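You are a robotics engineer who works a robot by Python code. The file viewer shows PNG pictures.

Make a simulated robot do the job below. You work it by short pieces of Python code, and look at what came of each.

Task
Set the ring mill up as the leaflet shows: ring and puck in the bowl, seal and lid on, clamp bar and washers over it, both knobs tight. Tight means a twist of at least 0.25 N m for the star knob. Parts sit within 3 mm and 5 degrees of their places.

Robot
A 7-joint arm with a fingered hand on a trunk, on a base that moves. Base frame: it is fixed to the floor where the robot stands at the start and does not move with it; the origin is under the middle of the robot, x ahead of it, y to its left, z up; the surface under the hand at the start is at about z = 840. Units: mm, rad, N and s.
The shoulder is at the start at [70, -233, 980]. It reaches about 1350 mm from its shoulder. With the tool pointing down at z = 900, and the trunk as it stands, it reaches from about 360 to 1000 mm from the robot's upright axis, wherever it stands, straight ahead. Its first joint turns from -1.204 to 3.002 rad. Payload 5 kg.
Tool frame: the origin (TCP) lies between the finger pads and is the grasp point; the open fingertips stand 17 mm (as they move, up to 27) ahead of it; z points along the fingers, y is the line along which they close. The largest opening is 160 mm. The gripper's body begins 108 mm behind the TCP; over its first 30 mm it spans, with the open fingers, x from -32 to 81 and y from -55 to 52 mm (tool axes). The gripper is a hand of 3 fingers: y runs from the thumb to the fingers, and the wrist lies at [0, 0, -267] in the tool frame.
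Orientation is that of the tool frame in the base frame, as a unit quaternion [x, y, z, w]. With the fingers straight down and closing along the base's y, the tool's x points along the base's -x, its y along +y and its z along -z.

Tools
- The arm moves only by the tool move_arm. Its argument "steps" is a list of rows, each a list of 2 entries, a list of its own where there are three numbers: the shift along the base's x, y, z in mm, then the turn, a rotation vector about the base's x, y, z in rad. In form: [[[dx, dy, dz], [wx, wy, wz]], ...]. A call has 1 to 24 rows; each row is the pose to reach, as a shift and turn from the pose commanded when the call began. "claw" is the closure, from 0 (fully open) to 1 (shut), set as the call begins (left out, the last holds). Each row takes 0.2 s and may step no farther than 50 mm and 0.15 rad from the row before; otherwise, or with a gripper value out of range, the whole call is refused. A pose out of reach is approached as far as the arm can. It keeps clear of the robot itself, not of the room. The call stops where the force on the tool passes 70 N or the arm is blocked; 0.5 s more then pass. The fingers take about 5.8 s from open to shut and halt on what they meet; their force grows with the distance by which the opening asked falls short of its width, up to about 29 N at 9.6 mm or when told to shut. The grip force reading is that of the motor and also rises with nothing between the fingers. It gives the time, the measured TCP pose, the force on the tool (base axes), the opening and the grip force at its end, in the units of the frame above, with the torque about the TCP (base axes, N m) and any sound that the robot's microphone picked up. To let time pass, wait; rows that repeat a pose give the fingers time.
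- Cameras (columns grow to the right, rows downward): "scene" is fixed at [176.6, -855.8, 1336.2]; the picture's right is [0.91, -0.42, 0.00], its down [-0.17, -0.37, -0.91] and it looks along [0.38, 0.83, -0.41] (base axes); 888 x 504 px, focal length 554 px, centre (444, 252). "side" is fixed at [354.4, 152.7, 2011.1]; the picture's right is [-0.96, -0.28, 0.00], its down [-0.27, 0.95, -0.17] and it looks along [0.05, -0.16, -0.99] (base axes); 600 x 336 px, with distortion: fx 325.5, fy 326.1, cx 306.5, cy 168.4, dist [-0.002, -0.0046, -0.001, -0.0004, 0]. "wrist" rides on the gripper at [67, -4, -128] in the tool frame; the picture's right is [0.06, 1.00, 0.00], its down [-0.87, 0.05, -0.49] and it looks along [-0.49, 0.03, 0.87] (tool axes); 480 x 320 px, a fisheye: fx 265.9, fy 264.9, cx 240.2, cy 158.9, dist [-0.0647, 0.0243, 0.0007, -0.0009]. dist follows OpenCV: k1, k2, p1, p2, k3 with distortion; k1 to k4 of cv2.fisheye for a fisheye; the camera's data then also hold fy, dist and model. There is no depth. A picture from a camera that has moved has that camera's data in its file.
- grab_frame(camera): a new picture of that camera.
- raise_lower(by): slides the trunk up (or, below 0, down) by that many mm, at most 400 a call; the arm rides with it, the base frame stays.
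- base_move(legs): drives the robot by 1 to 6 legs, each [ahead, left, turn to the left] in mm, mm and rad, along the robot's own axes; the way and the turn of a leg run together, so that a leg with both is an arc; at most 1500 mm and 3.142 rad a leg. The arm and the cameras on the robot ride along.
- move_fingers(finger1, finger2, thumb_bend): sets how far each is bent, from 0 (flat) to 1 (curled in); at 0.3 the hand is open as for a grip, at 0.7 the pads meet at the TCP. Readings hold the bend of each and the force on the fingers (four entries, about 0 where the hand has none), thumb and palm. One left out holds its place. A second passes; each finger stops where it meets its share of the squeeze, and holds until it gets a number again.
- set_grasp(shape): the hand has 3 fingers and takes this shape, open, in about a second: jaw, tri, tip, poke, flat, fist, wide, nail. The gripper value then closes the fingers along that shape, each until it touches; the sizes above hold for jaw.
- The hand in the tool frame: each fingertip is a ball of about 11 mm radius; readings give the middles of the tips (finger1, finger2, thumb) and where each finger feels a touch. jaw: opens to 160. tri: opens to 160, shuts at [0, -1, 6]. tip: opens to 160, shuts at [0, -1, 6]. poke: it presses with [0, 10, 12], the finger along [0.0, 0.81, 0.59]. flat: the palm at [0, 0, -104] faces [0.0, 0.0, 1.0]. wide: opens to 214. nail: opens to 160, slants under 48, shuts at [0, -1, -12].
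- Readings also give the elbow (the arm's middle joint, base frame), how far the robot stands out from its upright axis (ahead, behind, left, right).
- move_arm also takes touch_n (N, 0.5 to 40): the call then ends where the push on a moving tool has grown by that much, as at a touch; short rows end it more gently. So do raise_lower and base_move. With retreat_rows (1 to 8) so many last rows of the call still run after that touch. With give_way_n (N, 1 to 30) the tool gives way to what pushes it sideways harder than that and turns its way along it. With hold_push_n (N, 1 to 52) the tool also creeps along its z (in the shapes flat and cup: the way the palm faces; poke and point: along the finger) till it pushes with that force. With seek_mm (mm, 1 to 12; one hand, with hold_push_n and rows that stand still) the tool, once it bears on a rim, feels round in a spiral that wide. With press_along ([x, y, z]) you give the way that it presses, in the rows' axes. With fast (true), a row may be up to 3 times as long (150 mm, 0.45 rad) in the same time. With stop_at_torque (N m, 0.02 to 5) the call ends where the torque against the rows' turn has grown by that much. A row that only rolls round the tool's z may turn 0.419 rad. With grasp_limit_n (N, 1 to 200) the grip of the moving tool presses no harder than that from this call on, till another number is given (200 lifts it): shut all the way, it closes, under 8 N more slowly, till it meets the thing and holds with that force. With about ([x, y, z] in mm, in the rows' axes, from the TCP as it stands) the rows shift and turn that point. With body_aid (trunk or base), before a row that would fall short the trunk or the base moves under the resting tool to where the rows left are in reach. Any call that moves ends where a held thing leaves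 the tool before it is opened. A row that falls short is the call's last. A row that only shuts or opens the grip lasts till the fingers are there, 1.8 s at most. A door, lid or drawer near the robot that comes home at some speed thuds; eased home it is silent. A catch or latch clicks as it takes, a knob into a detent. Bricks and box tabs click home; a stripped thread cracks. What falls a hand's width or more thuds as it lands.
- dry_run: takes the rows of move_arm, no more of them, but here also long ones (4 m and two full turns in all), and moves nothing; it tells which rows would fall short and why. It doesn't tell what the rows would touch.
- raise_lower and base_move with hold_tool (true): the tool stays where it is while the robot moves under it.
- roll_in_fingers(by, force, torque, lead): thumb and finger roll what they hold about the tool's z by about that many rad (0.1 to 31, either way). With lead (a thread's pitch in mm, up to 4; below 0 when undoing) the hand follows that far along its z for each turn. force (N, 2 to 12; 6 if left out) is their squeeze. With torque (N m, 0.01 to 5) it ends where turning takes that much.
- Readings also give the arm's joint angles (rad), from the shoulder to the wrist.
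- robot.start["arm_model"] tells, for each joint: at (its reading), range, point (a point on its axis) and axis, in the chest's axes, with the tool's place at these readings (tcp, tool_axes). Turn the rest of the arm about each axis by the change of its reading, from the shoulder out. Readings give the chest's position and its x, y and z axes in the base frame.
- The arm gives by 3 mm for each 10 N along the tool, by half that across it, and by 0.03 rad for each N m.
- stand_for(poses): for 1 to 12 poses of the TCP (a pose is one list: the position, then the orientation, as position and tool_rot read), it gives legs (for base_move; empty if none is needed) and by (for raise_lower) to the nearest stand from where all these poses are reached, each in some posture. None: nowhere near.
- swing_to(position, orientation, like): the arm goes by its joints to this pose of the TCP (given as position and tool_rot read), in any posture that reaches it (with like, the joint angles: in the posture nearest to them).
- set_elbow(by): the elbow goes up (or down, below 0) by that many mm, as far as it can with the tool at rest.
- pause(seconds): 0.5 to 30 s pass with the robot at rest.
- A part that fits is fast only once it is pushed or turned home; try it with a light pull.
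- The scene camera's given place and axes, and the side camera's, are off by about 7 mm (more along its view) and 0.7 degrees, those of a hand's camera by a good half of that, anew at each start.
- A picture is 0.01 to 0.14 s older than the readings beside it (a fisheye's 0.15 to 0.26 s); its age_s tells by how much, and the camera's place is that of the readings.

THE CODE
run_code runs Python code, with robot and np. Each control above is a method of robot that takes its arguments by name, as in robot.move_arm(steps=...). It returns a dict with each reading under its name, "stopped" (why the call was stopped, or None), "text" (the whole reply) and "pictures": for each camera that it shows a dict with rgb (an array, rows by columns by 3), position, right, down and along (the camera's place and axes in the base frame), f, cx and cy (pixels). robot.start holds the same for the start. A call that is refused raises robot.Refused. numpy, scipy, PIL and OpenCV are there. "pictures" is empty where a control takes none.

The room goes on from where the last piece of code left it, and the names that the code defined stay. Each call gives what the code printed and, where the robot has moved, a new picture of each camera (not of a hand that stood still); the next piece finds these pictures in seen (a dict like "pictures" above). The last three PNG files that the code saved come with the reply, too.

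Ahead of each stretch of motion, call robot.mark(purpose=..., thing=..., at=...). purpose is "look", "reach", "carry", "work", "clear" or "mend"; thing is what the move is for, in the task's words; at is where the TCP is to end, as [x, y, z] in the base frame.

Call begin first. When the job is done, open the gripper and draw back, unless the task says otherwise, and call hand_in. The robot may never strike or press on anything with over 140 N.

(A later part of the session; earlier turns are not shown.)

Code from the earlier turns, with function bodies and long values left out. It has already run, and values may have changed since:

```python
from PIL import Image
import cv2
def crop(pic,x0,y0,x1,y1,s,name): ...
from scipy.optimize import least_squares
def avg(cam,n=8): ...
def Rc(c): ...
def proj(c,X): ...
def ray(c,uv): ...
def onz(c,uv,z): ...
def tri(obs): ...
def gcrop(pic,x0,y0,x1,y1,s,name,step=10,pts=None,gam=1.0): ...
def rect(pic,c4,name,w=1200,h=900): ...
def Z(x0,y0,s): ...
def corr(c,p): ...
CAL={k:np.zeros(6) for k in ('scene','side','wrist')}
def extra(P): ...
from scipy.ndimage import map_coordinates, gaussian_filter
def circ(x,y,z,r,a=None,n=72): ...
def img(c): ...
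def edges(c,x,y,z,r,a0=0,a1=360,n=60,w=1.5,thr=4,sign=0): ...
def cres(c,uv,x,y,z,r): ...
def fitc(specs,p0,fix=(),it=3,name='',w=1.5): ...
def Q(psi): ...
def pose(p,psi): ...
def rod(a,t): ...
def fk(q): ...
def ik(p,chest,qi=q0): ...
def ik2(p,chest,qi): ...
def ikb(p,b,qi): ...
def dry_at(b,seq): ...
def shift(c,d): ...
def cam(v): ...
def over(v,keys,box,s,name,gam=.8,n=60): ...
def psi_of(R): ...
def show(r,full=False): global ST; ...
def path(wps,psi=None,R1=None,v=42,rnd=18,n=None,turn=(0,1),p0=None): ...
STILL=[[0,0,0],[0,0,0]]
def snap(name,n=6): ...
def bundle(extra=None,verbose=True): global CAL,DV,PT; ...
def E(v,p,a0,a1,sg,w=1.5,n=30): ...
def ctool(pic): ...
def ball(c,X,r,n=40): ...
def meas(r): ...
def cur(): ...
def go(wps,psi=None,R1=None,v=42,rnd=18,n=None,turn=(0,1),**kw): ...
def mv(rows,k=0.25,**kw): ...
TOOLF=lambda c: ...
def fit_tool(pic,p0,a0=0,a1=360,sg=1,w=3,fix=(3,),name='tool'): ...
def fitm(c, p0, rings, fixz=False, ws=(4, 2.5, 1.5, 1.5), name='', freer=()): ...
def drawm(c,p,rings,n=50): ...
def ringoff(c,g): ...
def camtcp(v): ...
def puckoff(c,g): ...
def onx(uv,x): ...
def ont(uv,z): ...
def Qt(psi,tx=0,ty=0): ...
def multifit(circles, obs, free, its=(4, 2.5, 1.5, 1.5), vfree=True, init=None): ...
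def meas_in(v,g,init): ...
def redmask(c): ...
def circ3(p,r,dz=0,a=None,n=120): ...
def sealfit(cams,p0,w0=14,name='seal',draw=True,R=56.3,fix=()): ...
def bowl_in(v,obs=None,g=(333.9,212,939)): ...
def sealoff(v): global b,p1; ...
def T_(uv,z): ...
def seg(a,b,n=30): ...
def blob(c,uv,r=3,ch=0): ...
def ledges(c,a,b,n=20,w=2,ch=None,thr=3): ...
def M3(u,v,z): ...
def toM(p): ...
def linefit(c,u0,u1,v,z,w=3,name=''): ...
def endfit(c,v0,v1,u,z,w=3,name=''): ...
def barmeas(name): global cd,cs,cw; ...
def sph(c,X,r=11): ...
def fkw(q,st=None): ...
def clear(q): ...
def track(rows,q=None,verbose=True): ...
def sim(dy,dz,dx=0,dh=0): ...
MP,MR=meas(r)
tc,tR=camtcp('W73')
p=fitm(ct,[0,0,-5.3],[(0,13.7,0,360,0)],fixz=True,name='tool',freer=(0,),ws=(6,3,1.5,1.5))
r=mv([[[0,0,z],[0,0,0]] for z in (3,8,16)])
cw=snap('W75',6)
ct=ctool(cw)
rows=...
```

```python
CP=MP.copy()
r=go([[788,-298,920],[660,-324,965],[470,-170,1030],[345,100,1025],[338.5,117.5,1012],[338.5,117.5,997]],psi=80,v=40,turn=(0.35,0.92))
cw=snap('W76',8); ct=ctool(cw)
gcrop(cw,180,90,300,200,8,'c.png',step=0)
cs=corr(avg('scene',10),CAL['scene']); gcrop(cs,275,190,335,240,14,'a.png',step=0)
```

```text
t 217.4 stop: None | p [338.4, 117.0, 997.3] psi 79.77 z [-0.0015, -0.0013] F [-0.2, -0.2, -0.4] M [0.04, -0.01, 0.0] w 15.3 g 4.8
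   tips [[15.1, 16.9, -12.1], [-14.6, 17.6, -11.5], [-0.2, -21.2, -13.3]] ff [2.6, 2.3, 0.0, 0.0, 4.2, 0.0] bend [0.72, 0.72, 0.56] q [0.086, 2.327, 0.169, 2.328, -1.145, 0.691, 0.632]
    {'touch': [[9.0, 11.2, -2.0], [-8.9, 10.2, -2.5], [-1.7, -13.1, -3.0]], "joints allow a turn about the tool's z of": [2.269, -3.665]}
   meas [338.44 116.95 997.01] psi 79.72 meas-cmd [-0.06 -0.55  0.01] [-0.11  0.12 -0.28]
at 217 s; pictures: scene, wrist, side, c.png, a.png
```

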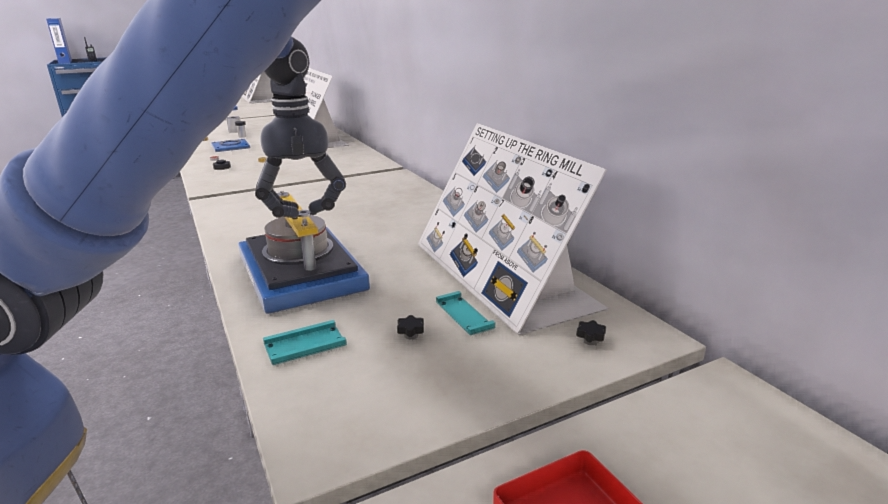

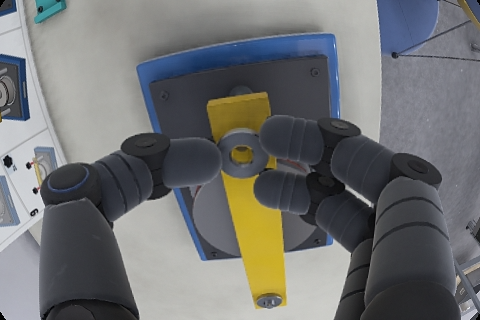

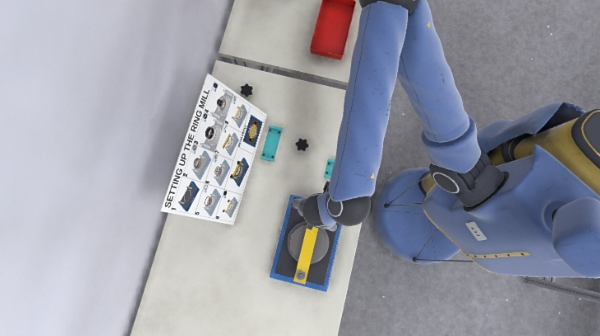

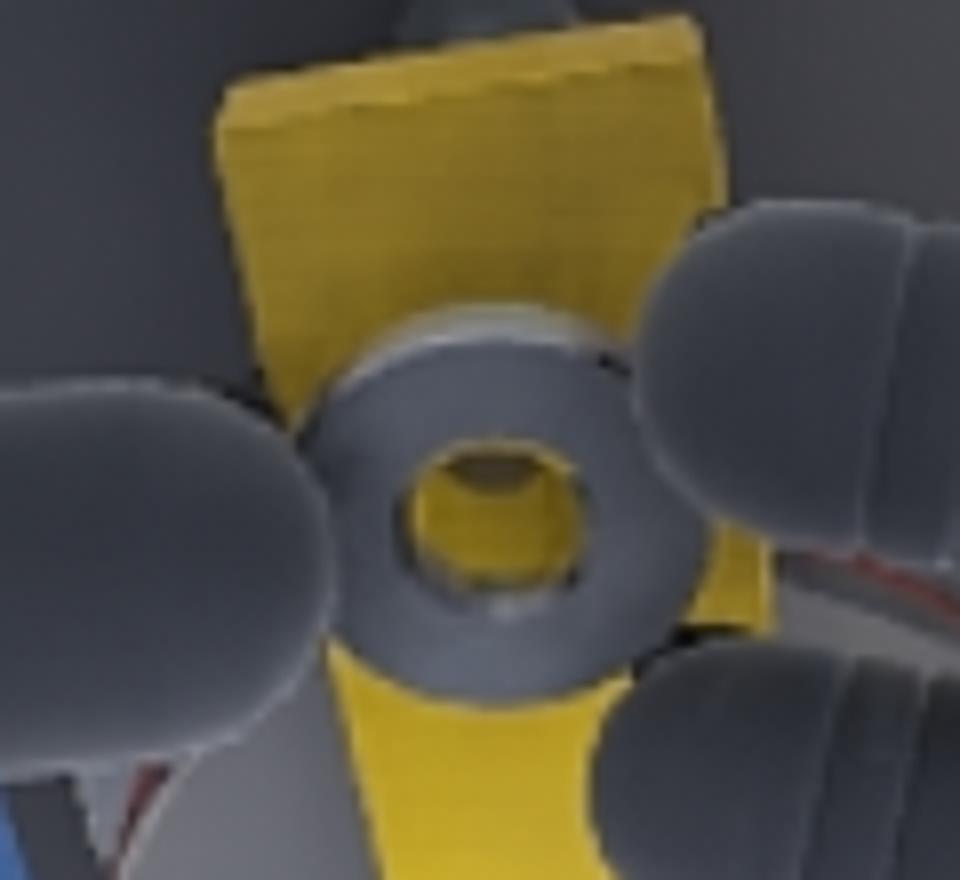

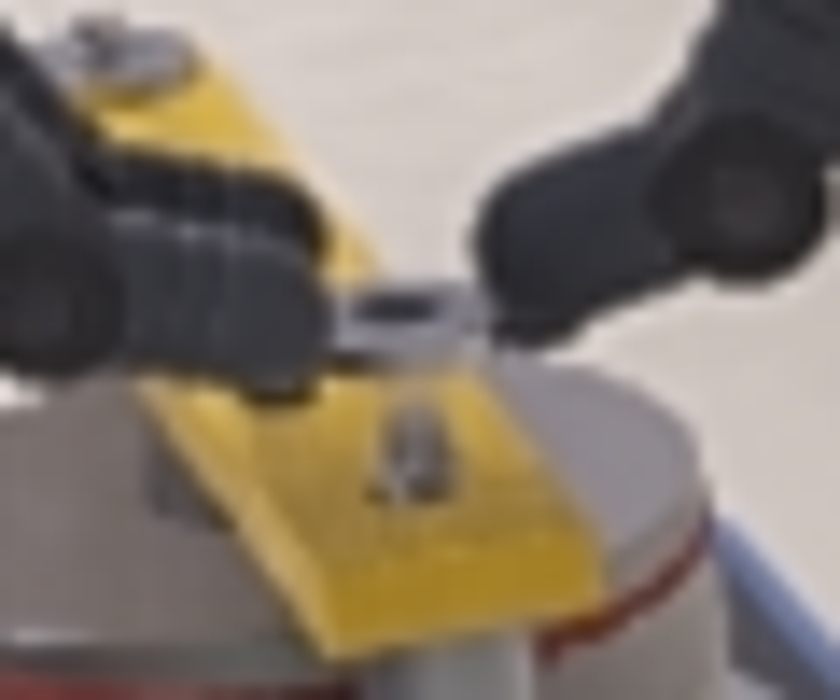

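```python
zs=MP[2]-989.5
pw=ont(Z(180,90,8)(497,527),-4.8); pst=ont(Z(180,90,8)(492,491),zs)+[4.1,0,0]
c1=ont(Z(180,90,8)(217,128),MP[2]-978.5); c2=ont(Z(180,90,8)(706,53),MP[2]-978.5); e=(c2-c1)/np.linalg.norm(c2-c1); hb=(c1+c2)/2+23.5*np.array([-e[1],e[0],0])
print(pw,pst,hb,np.linalg.norm(c2-c1))
off=MR.apply((pst-pw)*[1,1,0]); print(off)
assert np.linalg.norm(off)<2.5
CP=MP.copy()
d=off*[.6,.6,0]
rows=[[(d+[0,0,-z]).tolist(),[0,0,0]] for z in (3,6,8,10,12,15,18,20,21)]
r=mv(rows,touch_n=2)
cw=snap('W77',6); ct=ctool(cw)
gcrop(cw,170,100,310,210,6,'c.png',step=0)
cs=corr(avg('scene',10),CAL['scene']); gcrop(cs,275,190,335,240,14,'a.png',step=0)
```

```text
[ 0.08  1.04 -4.8 ] [0.25 0.95 7.51] [-0.69  2.2  18.51] 34.882168209958216
[ 0.05 -0.19  0.  ]
t 219.9 stop: stopped in row 9: the force on the tool changed by as much as was asked; the commanded pose now lies on the row's line, as far along as the tool got | p [339.4, 118.6, 978.4] psi 79.77 z [-0.0041, 0.0018] F [-0.4, 0.0, 0.0] M [-0.04, 0.02, -0.01] w 15.2 g 5.0
   tips [[15.1, 16.9, -12.1], [-14.4, 17.1, -12.7], [-0.2, -21.2, -13.3]] ff [2.9, 2.4, 0.0, 0.0, 4.3, 0.0] bend [0.72, 0.72, 0.56] q [0.065, 2.307, 0.162, 2.344, -1.131, 0.653, 0.648]
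    {'touch': [[8.6, 10.1, -2.2], [-9.2, 9.8, -2.4], [-1.5, -13.1, -3.2]], "joints allow a turn about the tool's z of": [2.269, -3.665], 'stopped in row 9': "the force on the tool changed by as much as was asked; the commanded pose now lies on the row's line, as far along as the tool got"}
   meas [339.49 118.44 978.22] psi 79.77 meas-cmd [1.02 1.6  2.21] [ 0.07  0.21 -0.16]
   TEXT: ['touch: [[8.6, 10.1, -2.2], [-9.2, 9.8, -2.4], [-1.5, -13.1, -3.2]]', "joints allow a turn about the tool's z of: [2.269, -3.665]", "stopped in row 9: the force on the tool changed by as much as was asked; the commanded pose now lies on the row's line, as far along as the tool got"]
at 220 s; pictures: scene, wrist, side, c.png, a.png
```

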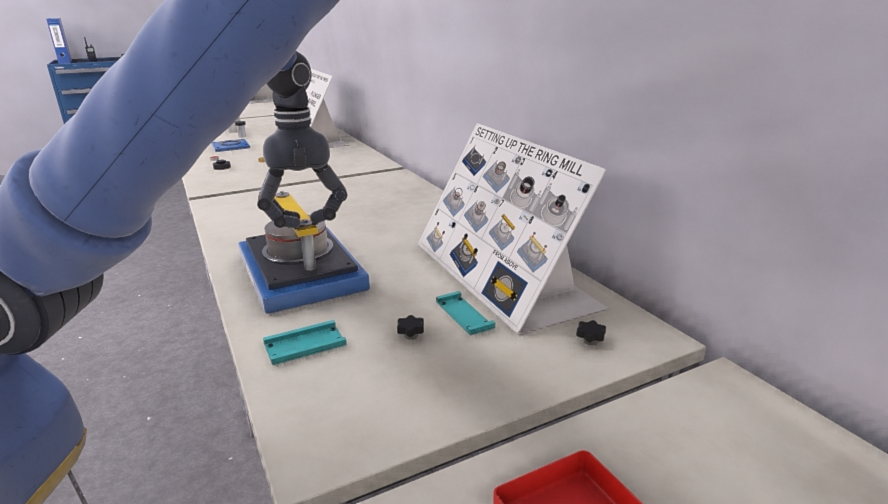

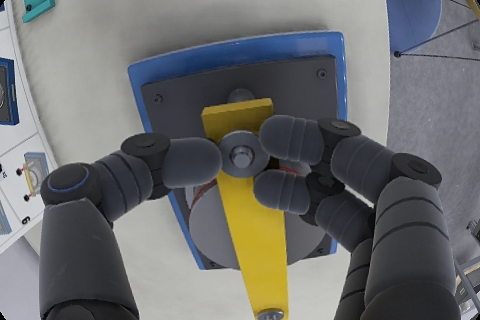

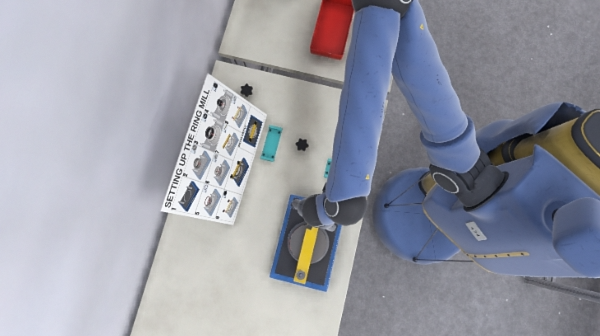

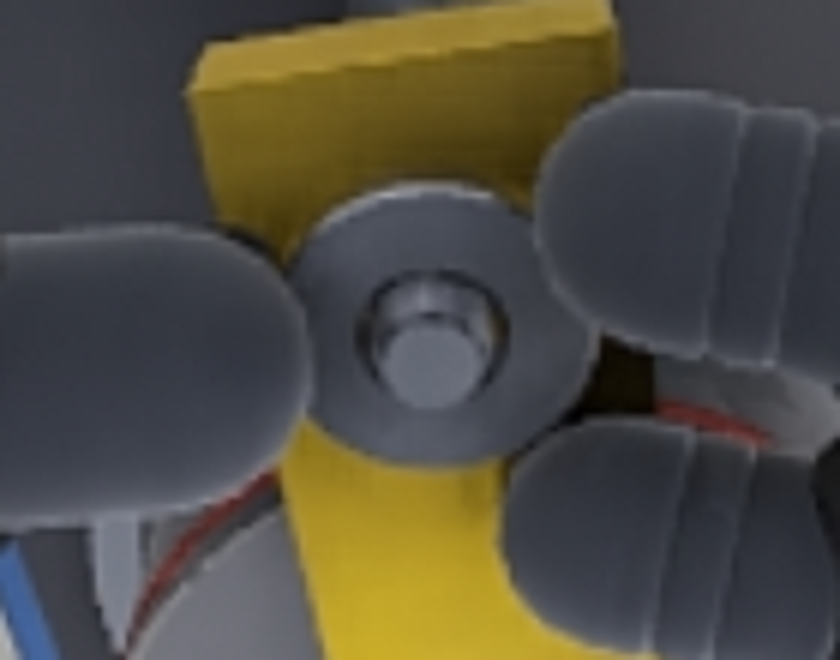

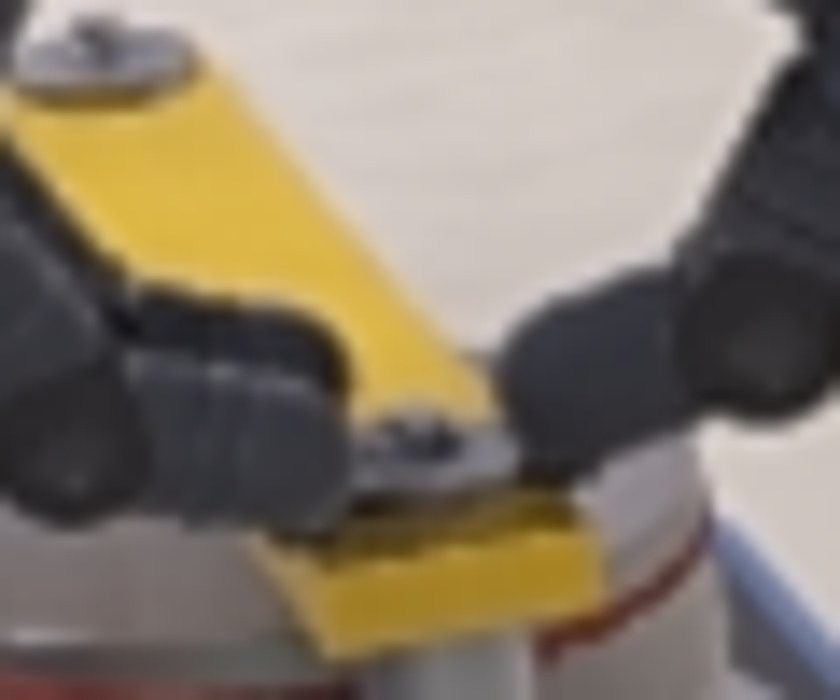

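```python
robot.mark(purpose='clear',thing='washer',at=[348,100,1025])
CP=MP.copy()
r=mv([[[-0.3,-0.3,0],[0,0,0]]]*3+[[[0,-0.3,4],[0,0,0]],[[1,-2,16],[0,0,0]],[[4,-8,34],[0,0,0]],[[8,-16,47],[0,0,0]]],claw=1-46/160)
cw=snap('W78',6)
cs=corr(avg('scene',12),CAL['scene']); cd=corr(avg('side',12),CAL['side'])
p=fitm(cw,[338.5,118,983],[(0,13.8,0,360,0)],fixz=True,name='washer R',freer=(0,))
pst=fitm(cw,[p[0],p[1],989.5],[(0,4.1,0,360,0)],fixz=True,name='stud R',freer=(0,),ws=(2,1.5,1.5))
a=gcrop(cw,190,90,310,190,6,None,step=0,pts=np.vstack([proj(cw,circ(*p[:3],p[3])),proj(cw,circ(*pst[:3],pst[3]))])); b=gcrop(cs,275,190,335,240,12,None,step=0)
Image.fromarray(np.hstack([a,b])).save('c.png')
a=gcrop(cs,390,308,432,346,16,None,step=0,gam=.55); b=gcrop(cs,570,312,612,350,16,None,step=0,gam=.55)
Image.fromarray(np.hstack([a,b])).save('a.png')
a=gcrop(cam('W73'),240,0,360,70,6,None,step=0,gam=.5); b=gcrop(cam('W74'),225,0,365,70,6,None,step=0,gam=.5)
Image.fromarray(np.hstack([a,b])).save('b.png')
```

```text
t 222.6 stop: None | p [348.0, 101.6, 1024.5] psi 79.70 z [-0.0041, 0.0018] F [-0.1, -0.4, 0.3] M [0.01, -0.03, -0.02] w 47.4 g 0.1
   tips [[14.7, 34.8, -11.1], [-15.2, 34.2, -10.6], [0.7, -35.1, -12.8]] ff [0.0, 0.0, 0.0, 0.0, 0.0, 0.1] bend [0.62, 0.62, 0.5] q [0.147, 2.337, 0.141, 2.3, -1.187, 0.742, 0.564]
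    {"joints allow a turn about the tool's z of": [2.443, -3.491]}
   meas [ 347.74  102.42 1024.58] psi 79.73 meas-cmd [ 0.25 -0.02 -0.64] [ 0.1   0.11 -0.04]
washer R [338.48 117.86 983.    13.97] n [89] med 0.18
stud R [338.47 117.82 989.5    3.78] n [71] med 0.22
at 223 s; pictures: scene, wrist, side, c.png, a.png, b.png
```

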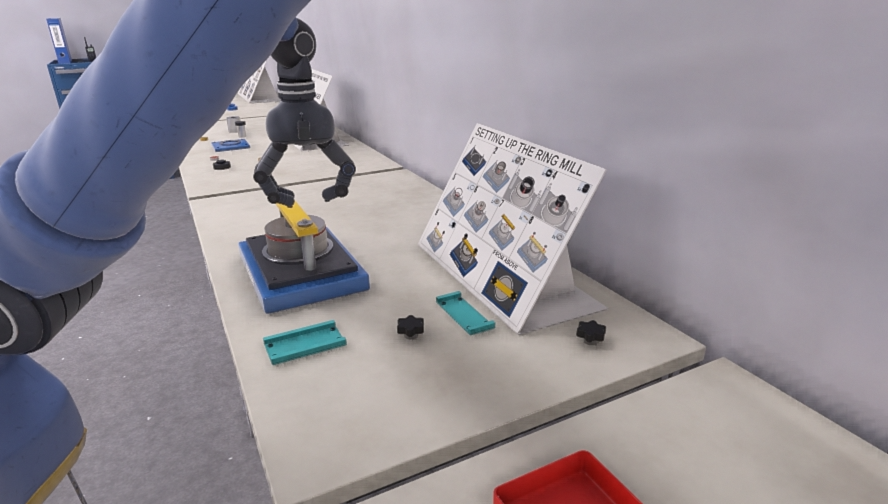

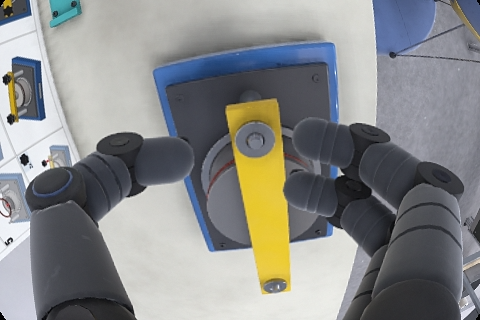

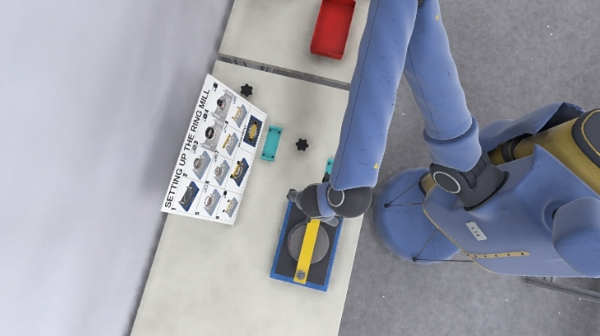

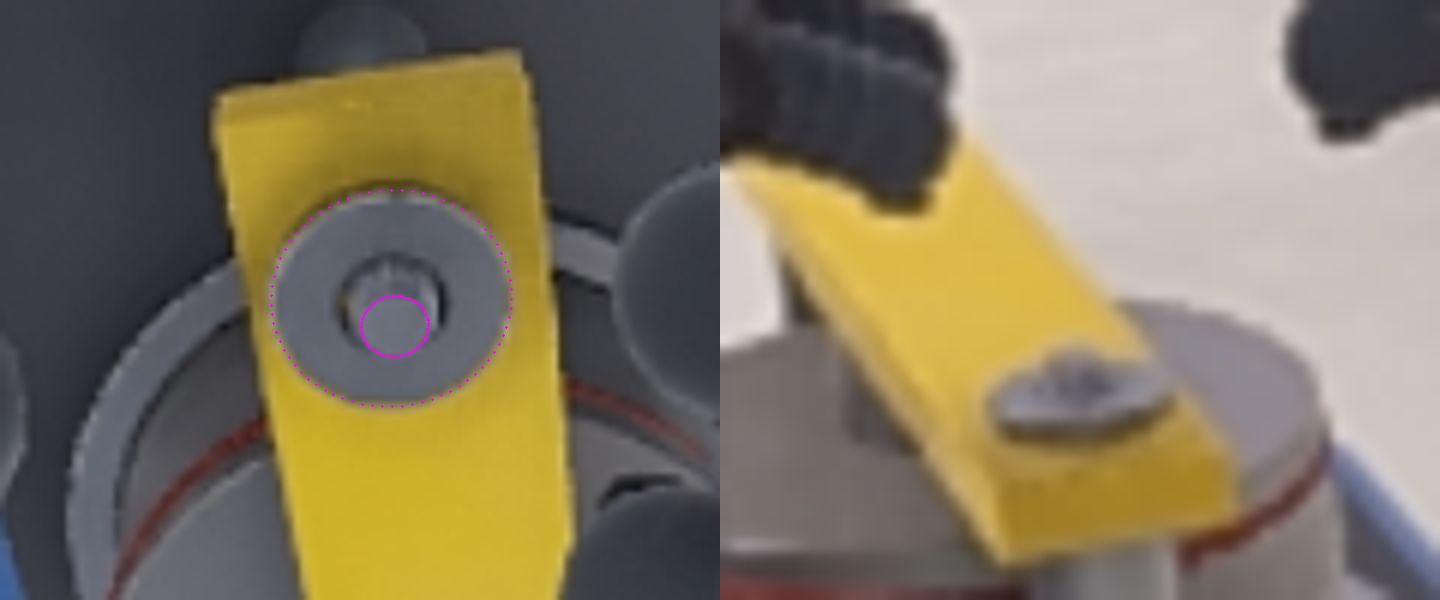

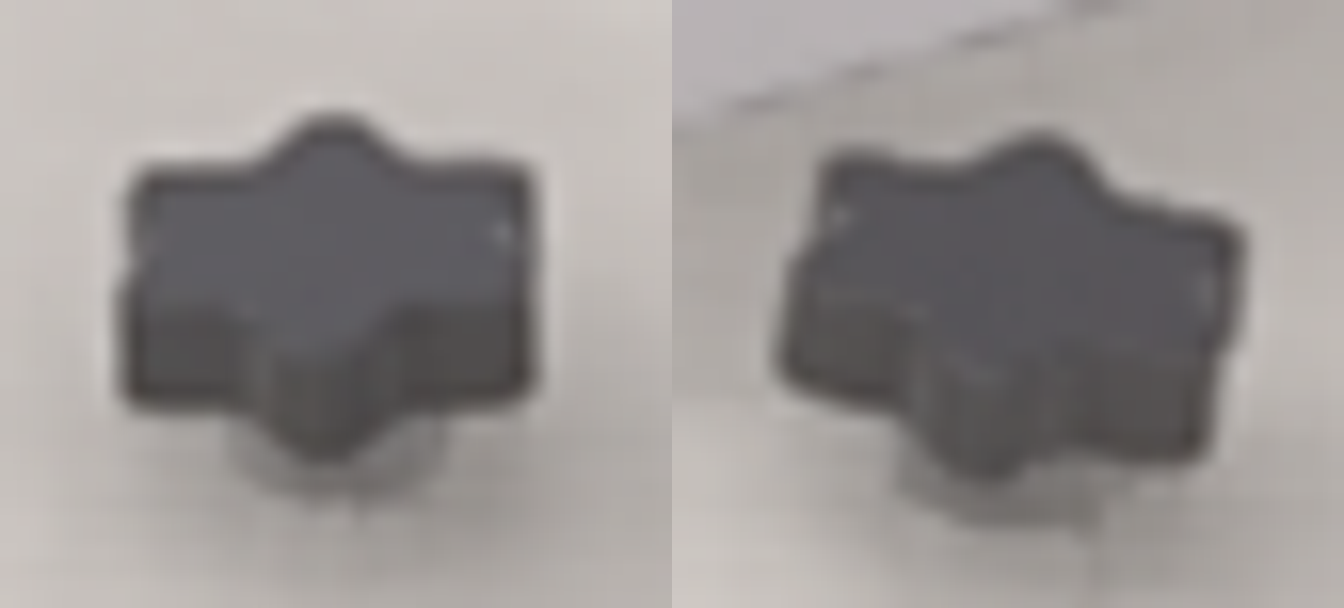

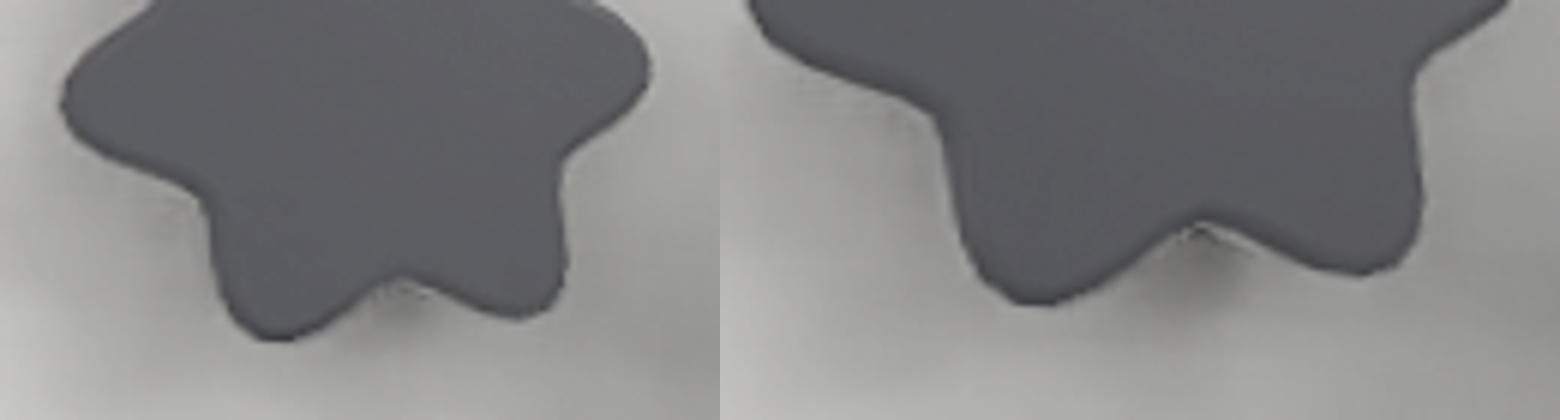

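```python
def contour(c,box,thr=None,up=6):
    x0,y0,x1,y1=box; I=img(c)[y0:y1,x0:x1].mean(2).astype(np.float32)
    J=cv2.resize(I,None,fx=up,fy=up,interpolation=cv2.INTER_LINEAR)
    if thr is None: thr=(np.percentile(I,8)+np.percentile(I,75))/2
    cn,_=cv2.findContours((J<thr).astype(np.uint8),cv2.RETR_EXTERNAL,cv2.CHAIN_APPROX_NONE); k=max(cn,key=cv2.contourArea)[:,0].astype(float)
    k=k[(k[:,0]>up)&(k[:,1]>up)&(k[:,0]<J.shape[1]-up)&(k[:,1]<J.shape[0]-up)]
    k=(k+.5)/up-.5+[x0,y0]; return k[::max(1,len(k)//160)]
def star_sd(X,p):
    d=X[...,:2]-p[:2]; rr=np.hypot(d[...,0],d[...,1]); th=np.arctan2(d[...,1],d[...,0])-np.radians(p[3])
    return (rr-p[4]-p[5]*np.cos(6*th))/np.sqrt(1+(6*p[5]*np.sin(6*th)/rr)**2)
def star_res(c,uv,p,sg=1):
    d=ray(c,uv); P=np.array(c['position']); zs=p[2]-sg*np.linspace(0,p[6],15)
    X=P+d[:,None]*((zs[None]-P[2])/d[:,2:3])[...,None]
    return star_sd(X,p).min(1)
def star_pts(p,n=90,sg=1):
    th=np.linspace(0,2*np.pi,n,endpoint=False); rr=p[4]+p[5]*np.cos(6*(th-np.radians(p[3])))
    return np.vstack([np.c_[p[0]+rr*np.cos(th),p[1]+rr*np.sin(th),np.full(n,z)] for z in (p[2],p[2]-sg*p[6])])
def star_fit(obs,p0,free,name='',sg=1,fs=(3,1,.4)):
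    p=np.array(p0,float)
    for s in fs:
        def f(x):
            q=p.copy(); q[free]=x; return np.concatenate([star_res(c,uv,q,sg) for c,uv in obs])
        s_=least_squares(f,p[free],loss='cauchy',f_scale=s); p[free]=s_.x
    print(name,p,'med %.2f'%np.median(abs(s_.fun))); return p
oN=[(cs,contour(cs,(390,308,432,346))),(cd,contour(cd,(290,132,315,157)))]
oF=[(cs,contour(cs,(570,316,612,350))),(cd,contour(cd,(236,79,258,101)))]
oW=[(cam('W73'),contour(cam('W73'),(235,0,365,75))),(cam('W74'),contour(cam('W74'),(215,0,375,75)))]
for ph in (10,40):
    kN=star_fit(oN,[450,-112.5,867,ph,21,3.5,12],[0,1,2,3,4,5,6],'near')
    kF=star_fit(oF,[706,-254,867,ph,21,3.5,12],[0,1,2,3,4,5,6],'far')
kFw=star_fit(oW,kF,[0,1,2,3,4,5],'far wrist')
kFw=star_fit(oW,kF,[0,1,3,4,5],'far wrist')
a=gcrop(cs,390,308,432,346,16,None,step=0,gam=.55,pts=proj(cs,np.vstack([star_pts(kN),circ(kN[0],kN[1],840.3,11)]))); b=gcrop(cs,570,312,612,350,16,None,step=0,gam=.55,pts=proj(cs,np.vstack([star_pts(kF),circ(kF[0],kF[1],840.3,11)])))
Image.fromarray(np.hstack([a,b])).save('a.png')
gcrop(cam('W73'),240,0,360,70,8,'b.png',step=0,gam=.5,pts=proj(cam('W73'),star_pts(kFw)))
```

```text
near [ 450.26 -111.4   866.32    5.97   20.28    3.03   18.52] med 0.41
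far [ 707.34 -252.62  865.39   13.86   20.67   -3.18   17.38] med 0.41
near [ 450.26 -111.4   866.32   35.97   20.28   -3.03   18.52] med 0.41
far [ 707.34 -252.62  865.39   43.86   20.67    3.18   17.38] med 0.41
far wrist [ 714.81 -260.43  911.81   44.56   12.71    2.26   17.38] med 0.29
far wrist [ 711.15 -251.08  865.39   43.78   20.93    3.35   17.38] med 0.53
at 223 s; pictures: a.png, b.png
```

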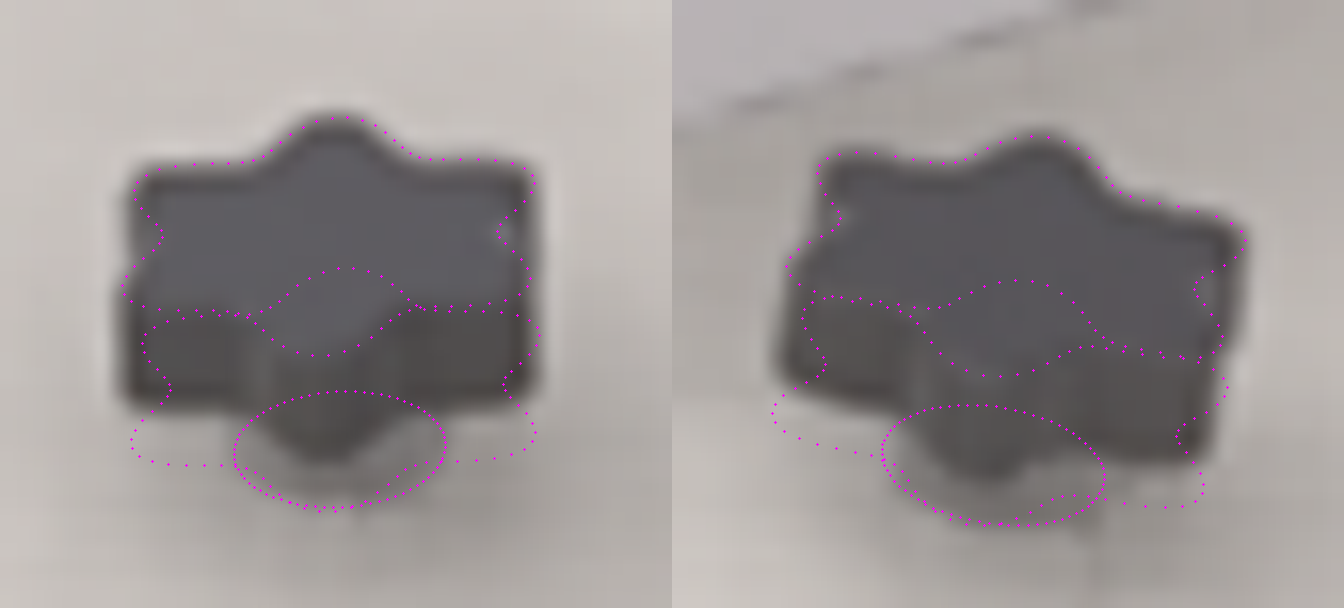

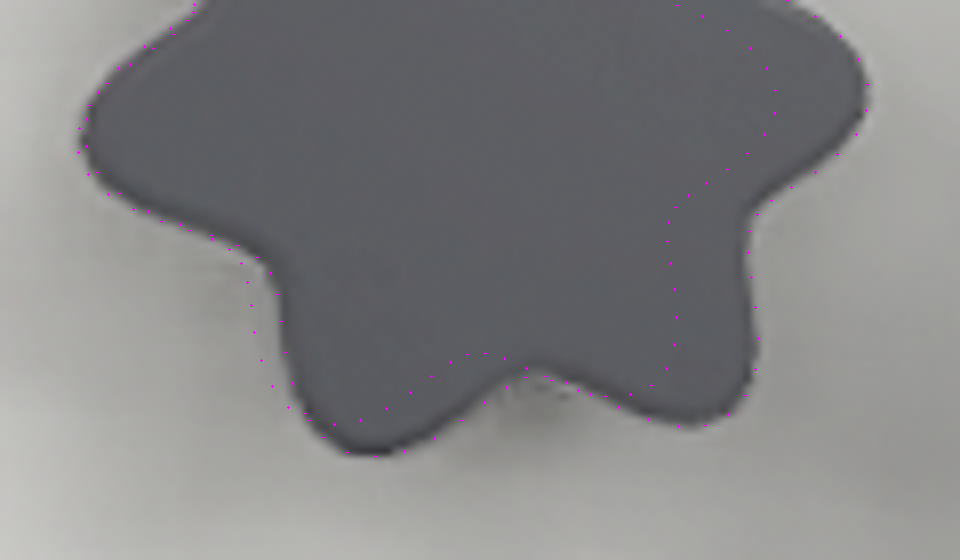

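```python
robot.mark(purpose='reach',thing='star knob',at=[450.5,-111.5,864])
r=show(robot.set_grasp(shape='jaw'))
rows=path([[420,-20,1010],[451,-111.5,930],[451,-111.5,892]],psi=186,v=40,turn=(0,0.95))
print(len(rows)); t=robot.dry_run(steps=rows)['text']; print(t); assert t.startswith('every')
r=mv(rows,claw=1-62/160,grasp_limit_n=200)
cw=snap('W79',8); tc,tR=camtcp('W79')
uv=proj(cw,np.array([[450.3,-111.4,864]]))[0]; box=(int(uv[0]-58),int(uv[1]-55),int(uv[0]+58),int(uv[1]+52))
k0=np.array([450.3,-111.4,866.3,6,20.6,3.4,12])
ob=[(cw,contour(cw,box,thr=70))]
k=star_fit(ob,k0,[0,1,3,4,5],'near wrist'); print(tc,k[:3]-tc)
gcrop(cw,120,50,360,230,4,'c.png',step=0,gam=.6,pts=proj(cw,star_pts(k)))
```

```text
t 223.5 stop: None | p [347.8, 101.5, 1024.5] psi 79.70 z [-0.0069, 0.002] F [-0.4, -0.3, 0.5] M [0.01, 0.01, 0.01] w 158.6 g 0.1
   tips [[14.7, 89.8, 6.5], [-15.0, 88.8, 6.3], [0.5, -89.7, 6.6]] ff [0.0, 0.0, 0.0, 0.0, 0.1, 0.0] bend [0.3, 0.31, 0.32] q [0.145, 2.339, 0.143, 2.3, -1.187, 0.742, 0.565]
17
every row is in reach
fingertips at the last pose, as now bent (base frame): [[474.0, -200.0, 884.0], [444.0, -203.0, 885.0], [441.0, -23.0, 885.0]]
t 227.4 stop: None | p [449.7, -113.1, 892.5] psi -174.27 z [-0.0081, 0.0016] F [0.3, -0.8, -0.8] M [0.01, 0.02, 0.0] w 62.3 g 0.1
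   tips [[14.9, 41.2, 5.6], [-15.1, 40.9, 5.8], [0.1, -42.3, 4.2]] ff [0.1, 0.0, 0.0, 0.0, 0.0, 0.1] bend [0.55, 0.55, 0.54] q [0.595, 2.3, -0.667, 2.323, -1.19, 0.459, -1.768]
    {"joints allow a turn about the tool's z of": [4.712, -1.222]}
   meas [ 448.67 -113.51  892.78] psi -174.22 meas-cmd [-2.33 -2.01  0.78] [ 0.09  0.44 -0.22]
near wrist [ 451.36 -112.73  866.3     6.65   20.96    3.39   12.  ] med 0.16
[ 447.63 -113.92  893.07] [  3.73   1.19 -26.77]
at 227 s; pictures: scene, wrist, side, c.png
```

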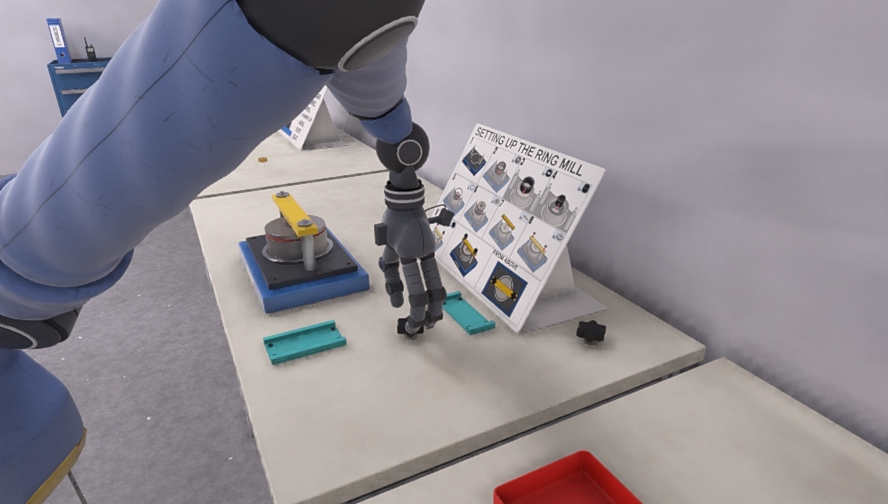

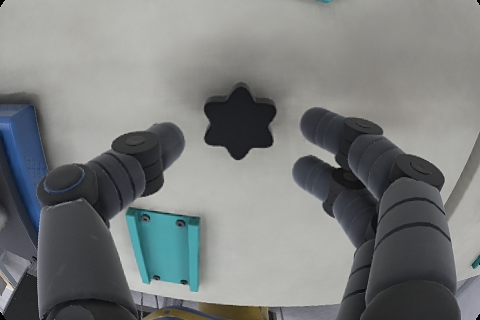

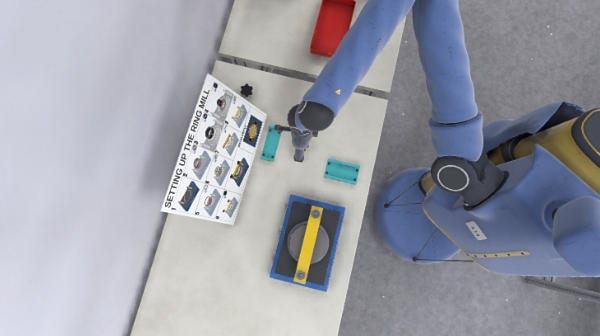

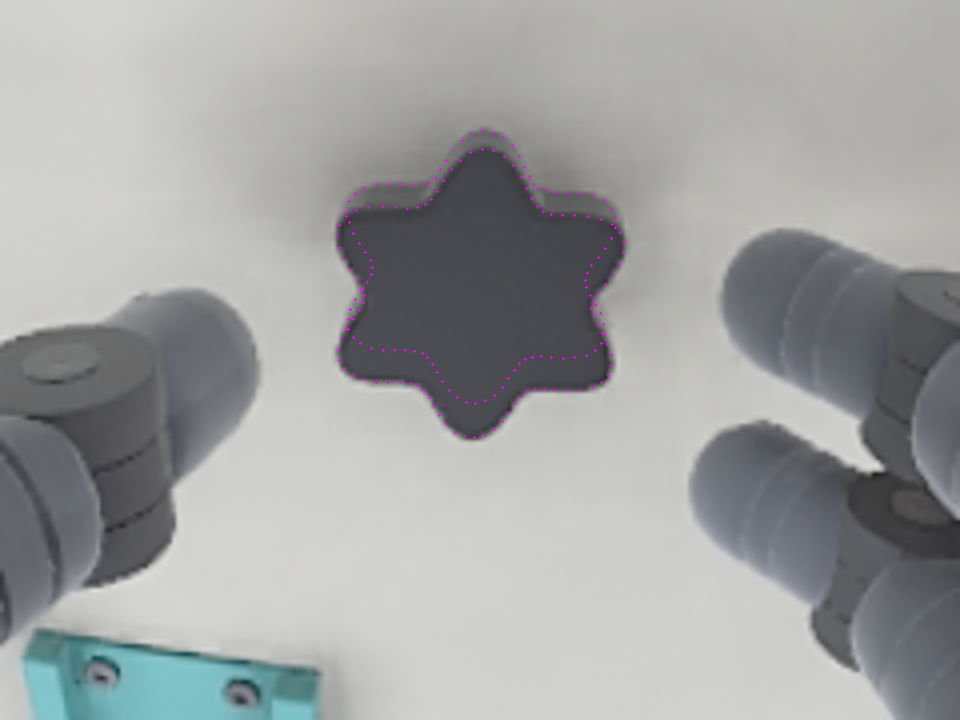

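```python
CP=MP.copy(); CR=MR
r=go([[MP[0]+3.2,MP[1]+1.1,880],[MP[0]+3.2,MP[1]+1.1,865.3]],psi=186.6,n=4,rnd=4)
cw=snap('W80',8); ct=ctool(cw)
def knob_tool(zt,ph=0,free=[0,1,3],name='tool',thr=55):
    global ct
    ct=ctool(cw); p=np.array([0,0,zt,ph,20.9,3.4,12.])
    for w in (5,3,2):
        X=star_pts(p,144,-1)[:144]; uv=proj(ct,X); t=np.roll(uv,-1,0)-np.roll(uv,1,0); nn=np.c_[t[:,1],-t[:,0]]; nn/=np.linalg.norm(nn,axis=1)[:,None]
        nn*=np.sign(((uv-uv.mean(0))*nn).sum(1).mean()); s=np.arange(-w-.5,w+.51,.1); I=img(ct).mean(2); E_=[]
        for a,n_ in zip(uv,nn):
            q=a+s[:,None]*n_; v=np.log(map_coordinates(I,[q[:,1],q[:,0]],order=1).clip(1,thr)); g=gaussian_filter(v[10:]-v[:-10],2); i=g.argmax()
            if g[i]>.08 and 0<i<len(g)-1: E_.append(a+s[i+5]*n_)
        E_=np.array(E_)
        def f(x):
            q=p.copy(); q[free]=x; d=ray(ct,E_); return star_sd(ct['position']+d*((q[2]-ct['position'][2])/d[:,2:3]),q)
        s_=least_squares(f,p[free],loss='cauchy',f_scale=.15*w); p[free]=s_.x
    print(name,p,len(E_),'med %.2f'%np.median(abs(s_.fun))); return p
k=knob_tool(MP[2]-866.3,free=[0,1,3,4])
gcrop(cw,140,80,340,230,5,'c.png',step=0,gam=.6,pts=proj(ct,star_pts(k,sg=-1)))
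```

```text
t 228.4 stop: None | p [453.0, -110.9, 864.1] psi -173.23 z [0.006, 0.0004] F [1.4, -0.4, 0.8] M [-0.01, 0.0, -0.03] w 62.3 g 0.1
   tips [[14.9, 41.2, 5.6], [-15.1, 40.9, 5.8], [0.1, -42.3, 4.2]] ff [0.1, 0.0, 0.1, 0.1, 0.0, 0.0] bend [0.55, 0.55, 0.54] q [0.588, 2.267, -0.703, 2.335, -1.169, 0.391, -1.766]
    {"joints allow a turn about the tool's z of": [4.712, -1.222]}
   meas [ 451.97 -111.4   864.22] psi -173.23 meas-cmd [ 0.1   1.01 -1.08] [-0.01 -0.33  0.17]
tool [ 0.8   0.65 -2.08  0.05 20.58  3.4  12.  ] 144 med 0.10
at 228 s; pictures: scene, wrist, side, c.png
```

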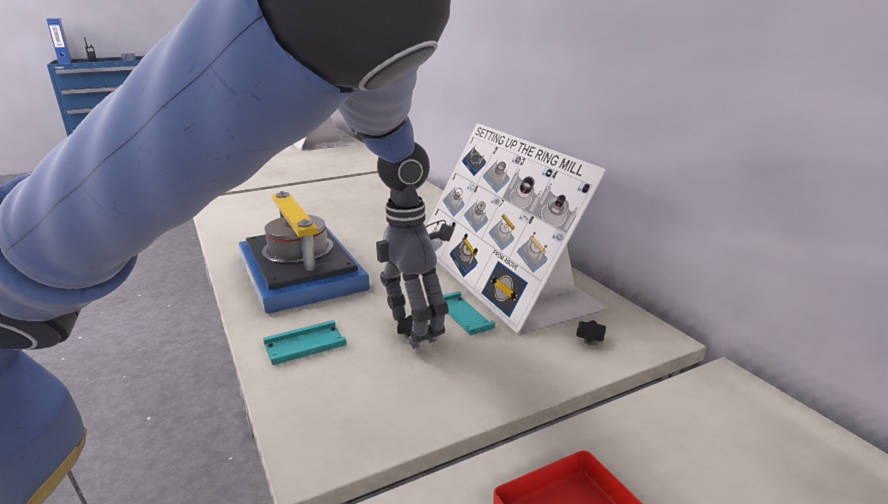

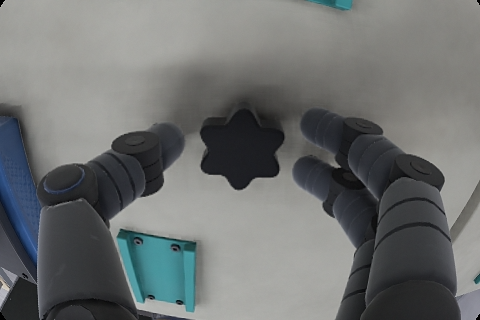

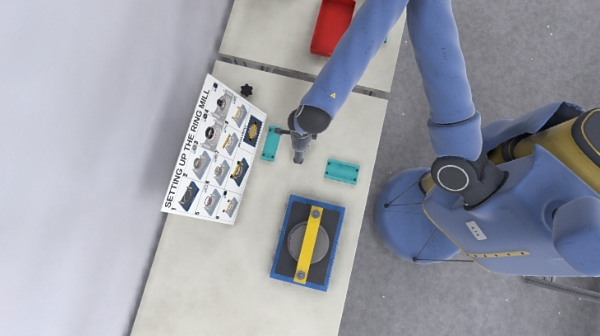

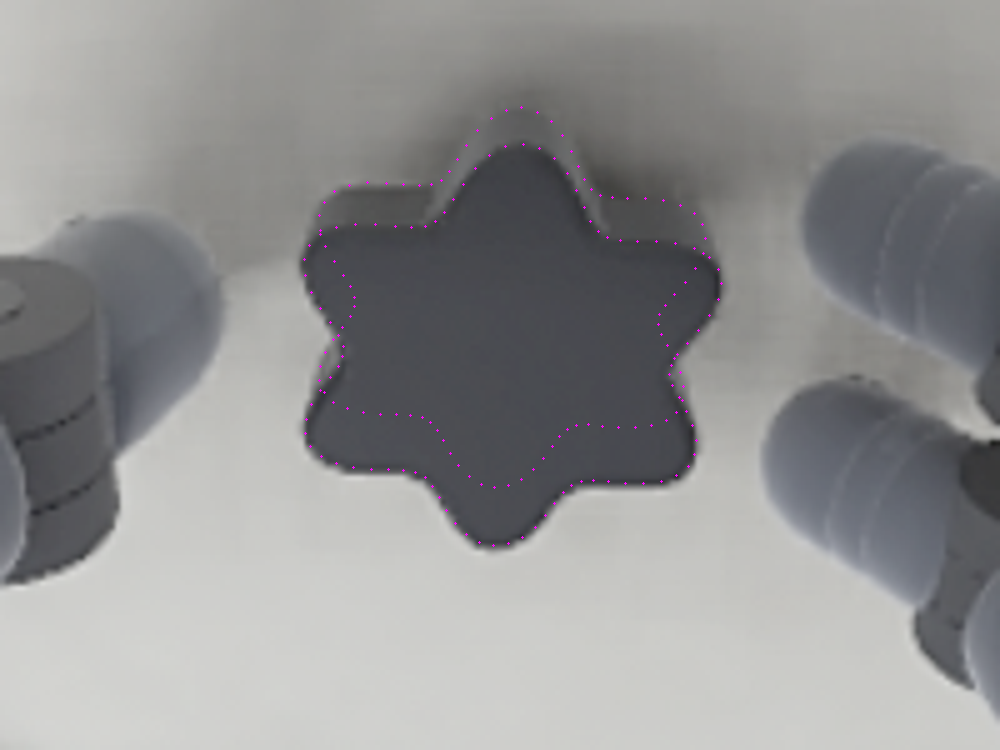

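```python
r=mv([STILL]*2,claw=1,grasp_limit_n=20)
if r['grasp_force']<15: r=mv([STILL]*2)
assert r['grasp_force']>15 and r['width']>30
robot.mark(purpose='carry',thing='star knob',at=[338.5,118,1012])
r=mv([[[0,0,z],[0,0,0]] for z in (5,16,30)])
cw=snap('W81',8); k=knob_tool(-2.1,free=[0,1,3,4])
gcrop(cw,140,80,340,230,5,'c.png',step=0,gam=.6,pts=proj(ct,star_pts(k,sg=-1)))
rows=path([[440,-90,990],[350,95,1050],[338.5,118,1040],[338.5,118,1024]],psi=266,v=42,turn=(0.05,0.9))
print(len(rows),robot.dry_run(steps=rows)['text'])
```

```text
t 230.2 stop: None | p [453.2, -110.9, 864.1] psi -173.23 z [0.006, 0.0004] F [-0.3, -0.1, 0.1] M [-0.04, 0.0, -0.02] w 39.0 g 20.0
   tips [[14.6, 29.8, 5.9], [-15.7, 29.7, 6.1], [-0.3, -30.2, 4.3]] ff [9.4, 8.7, 0.1, 0.1, 18.2, 0.1] bend [0.61, 0.6, 0.61] q [0.588, 2.267, -0.703, 2.335, -1.169, 0.391, -1.766]
    {'mean force': [-0.04, 0.13, 0.14], 'touch': [[12.4, 21.9, 6.7], [-13.2, 22.8, 6.2], [-0.4, -21.3, 4.3]], "joints allow a turn about the tool's z of": [4.712, -1.222]}
   meas [ 452.17 -111.42  864.2 ] psi -173.23 meas-cmd [ 0.27  0.74 -0.83] [ 0.   -0.27  0.12]
t 231.3 stop: None | p [452.2, -112.5, 892.8] psi -173.23 z [0.006, 0.0004] F [-0.3, 0.0, 0.0] M [0.01, -0.03, 0.0] w 39.0 g 19.9
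   tips [[14.6, 29.8, 5.9], [-15.7, 29.7, 6.1], [-0.3, -30.2, 4.3]] ff [9.5, 8.9, 0.0, 0.0, 18.4, 0.1] bend [0.61, 0.6, 0.61] q [0.59, 2.3, -0.66, 2.321, -1.19, 0.45, -1.78]
    {'touch': [[11.3, 22.2, 6.2], [-12.3, 22.7, 6.2], [0.1, -20.8, 4.4]], "joints allow a turn about the tool's z of": [4.712, -1.222]}
   meas [ 451.69 -112.64  893.42] psi -173.28 meas-cmd [-0.27 -0.67 -1.41] [-0.03 -0.19  0.04]
tool [ 0.46  1.67 -2.1  -0.93 20.99  3.4  12.  ] 143 med 0.19
14 every row is in reach
fingertips at the last pose, as now bent (base frame): [[371.0, 132.0, 1017.0], [369.0, 102.0, 1017.0], [310.0, 121.0, 1019.0]]
at 231 s; pictures: scene, wrist, side, c.png
```

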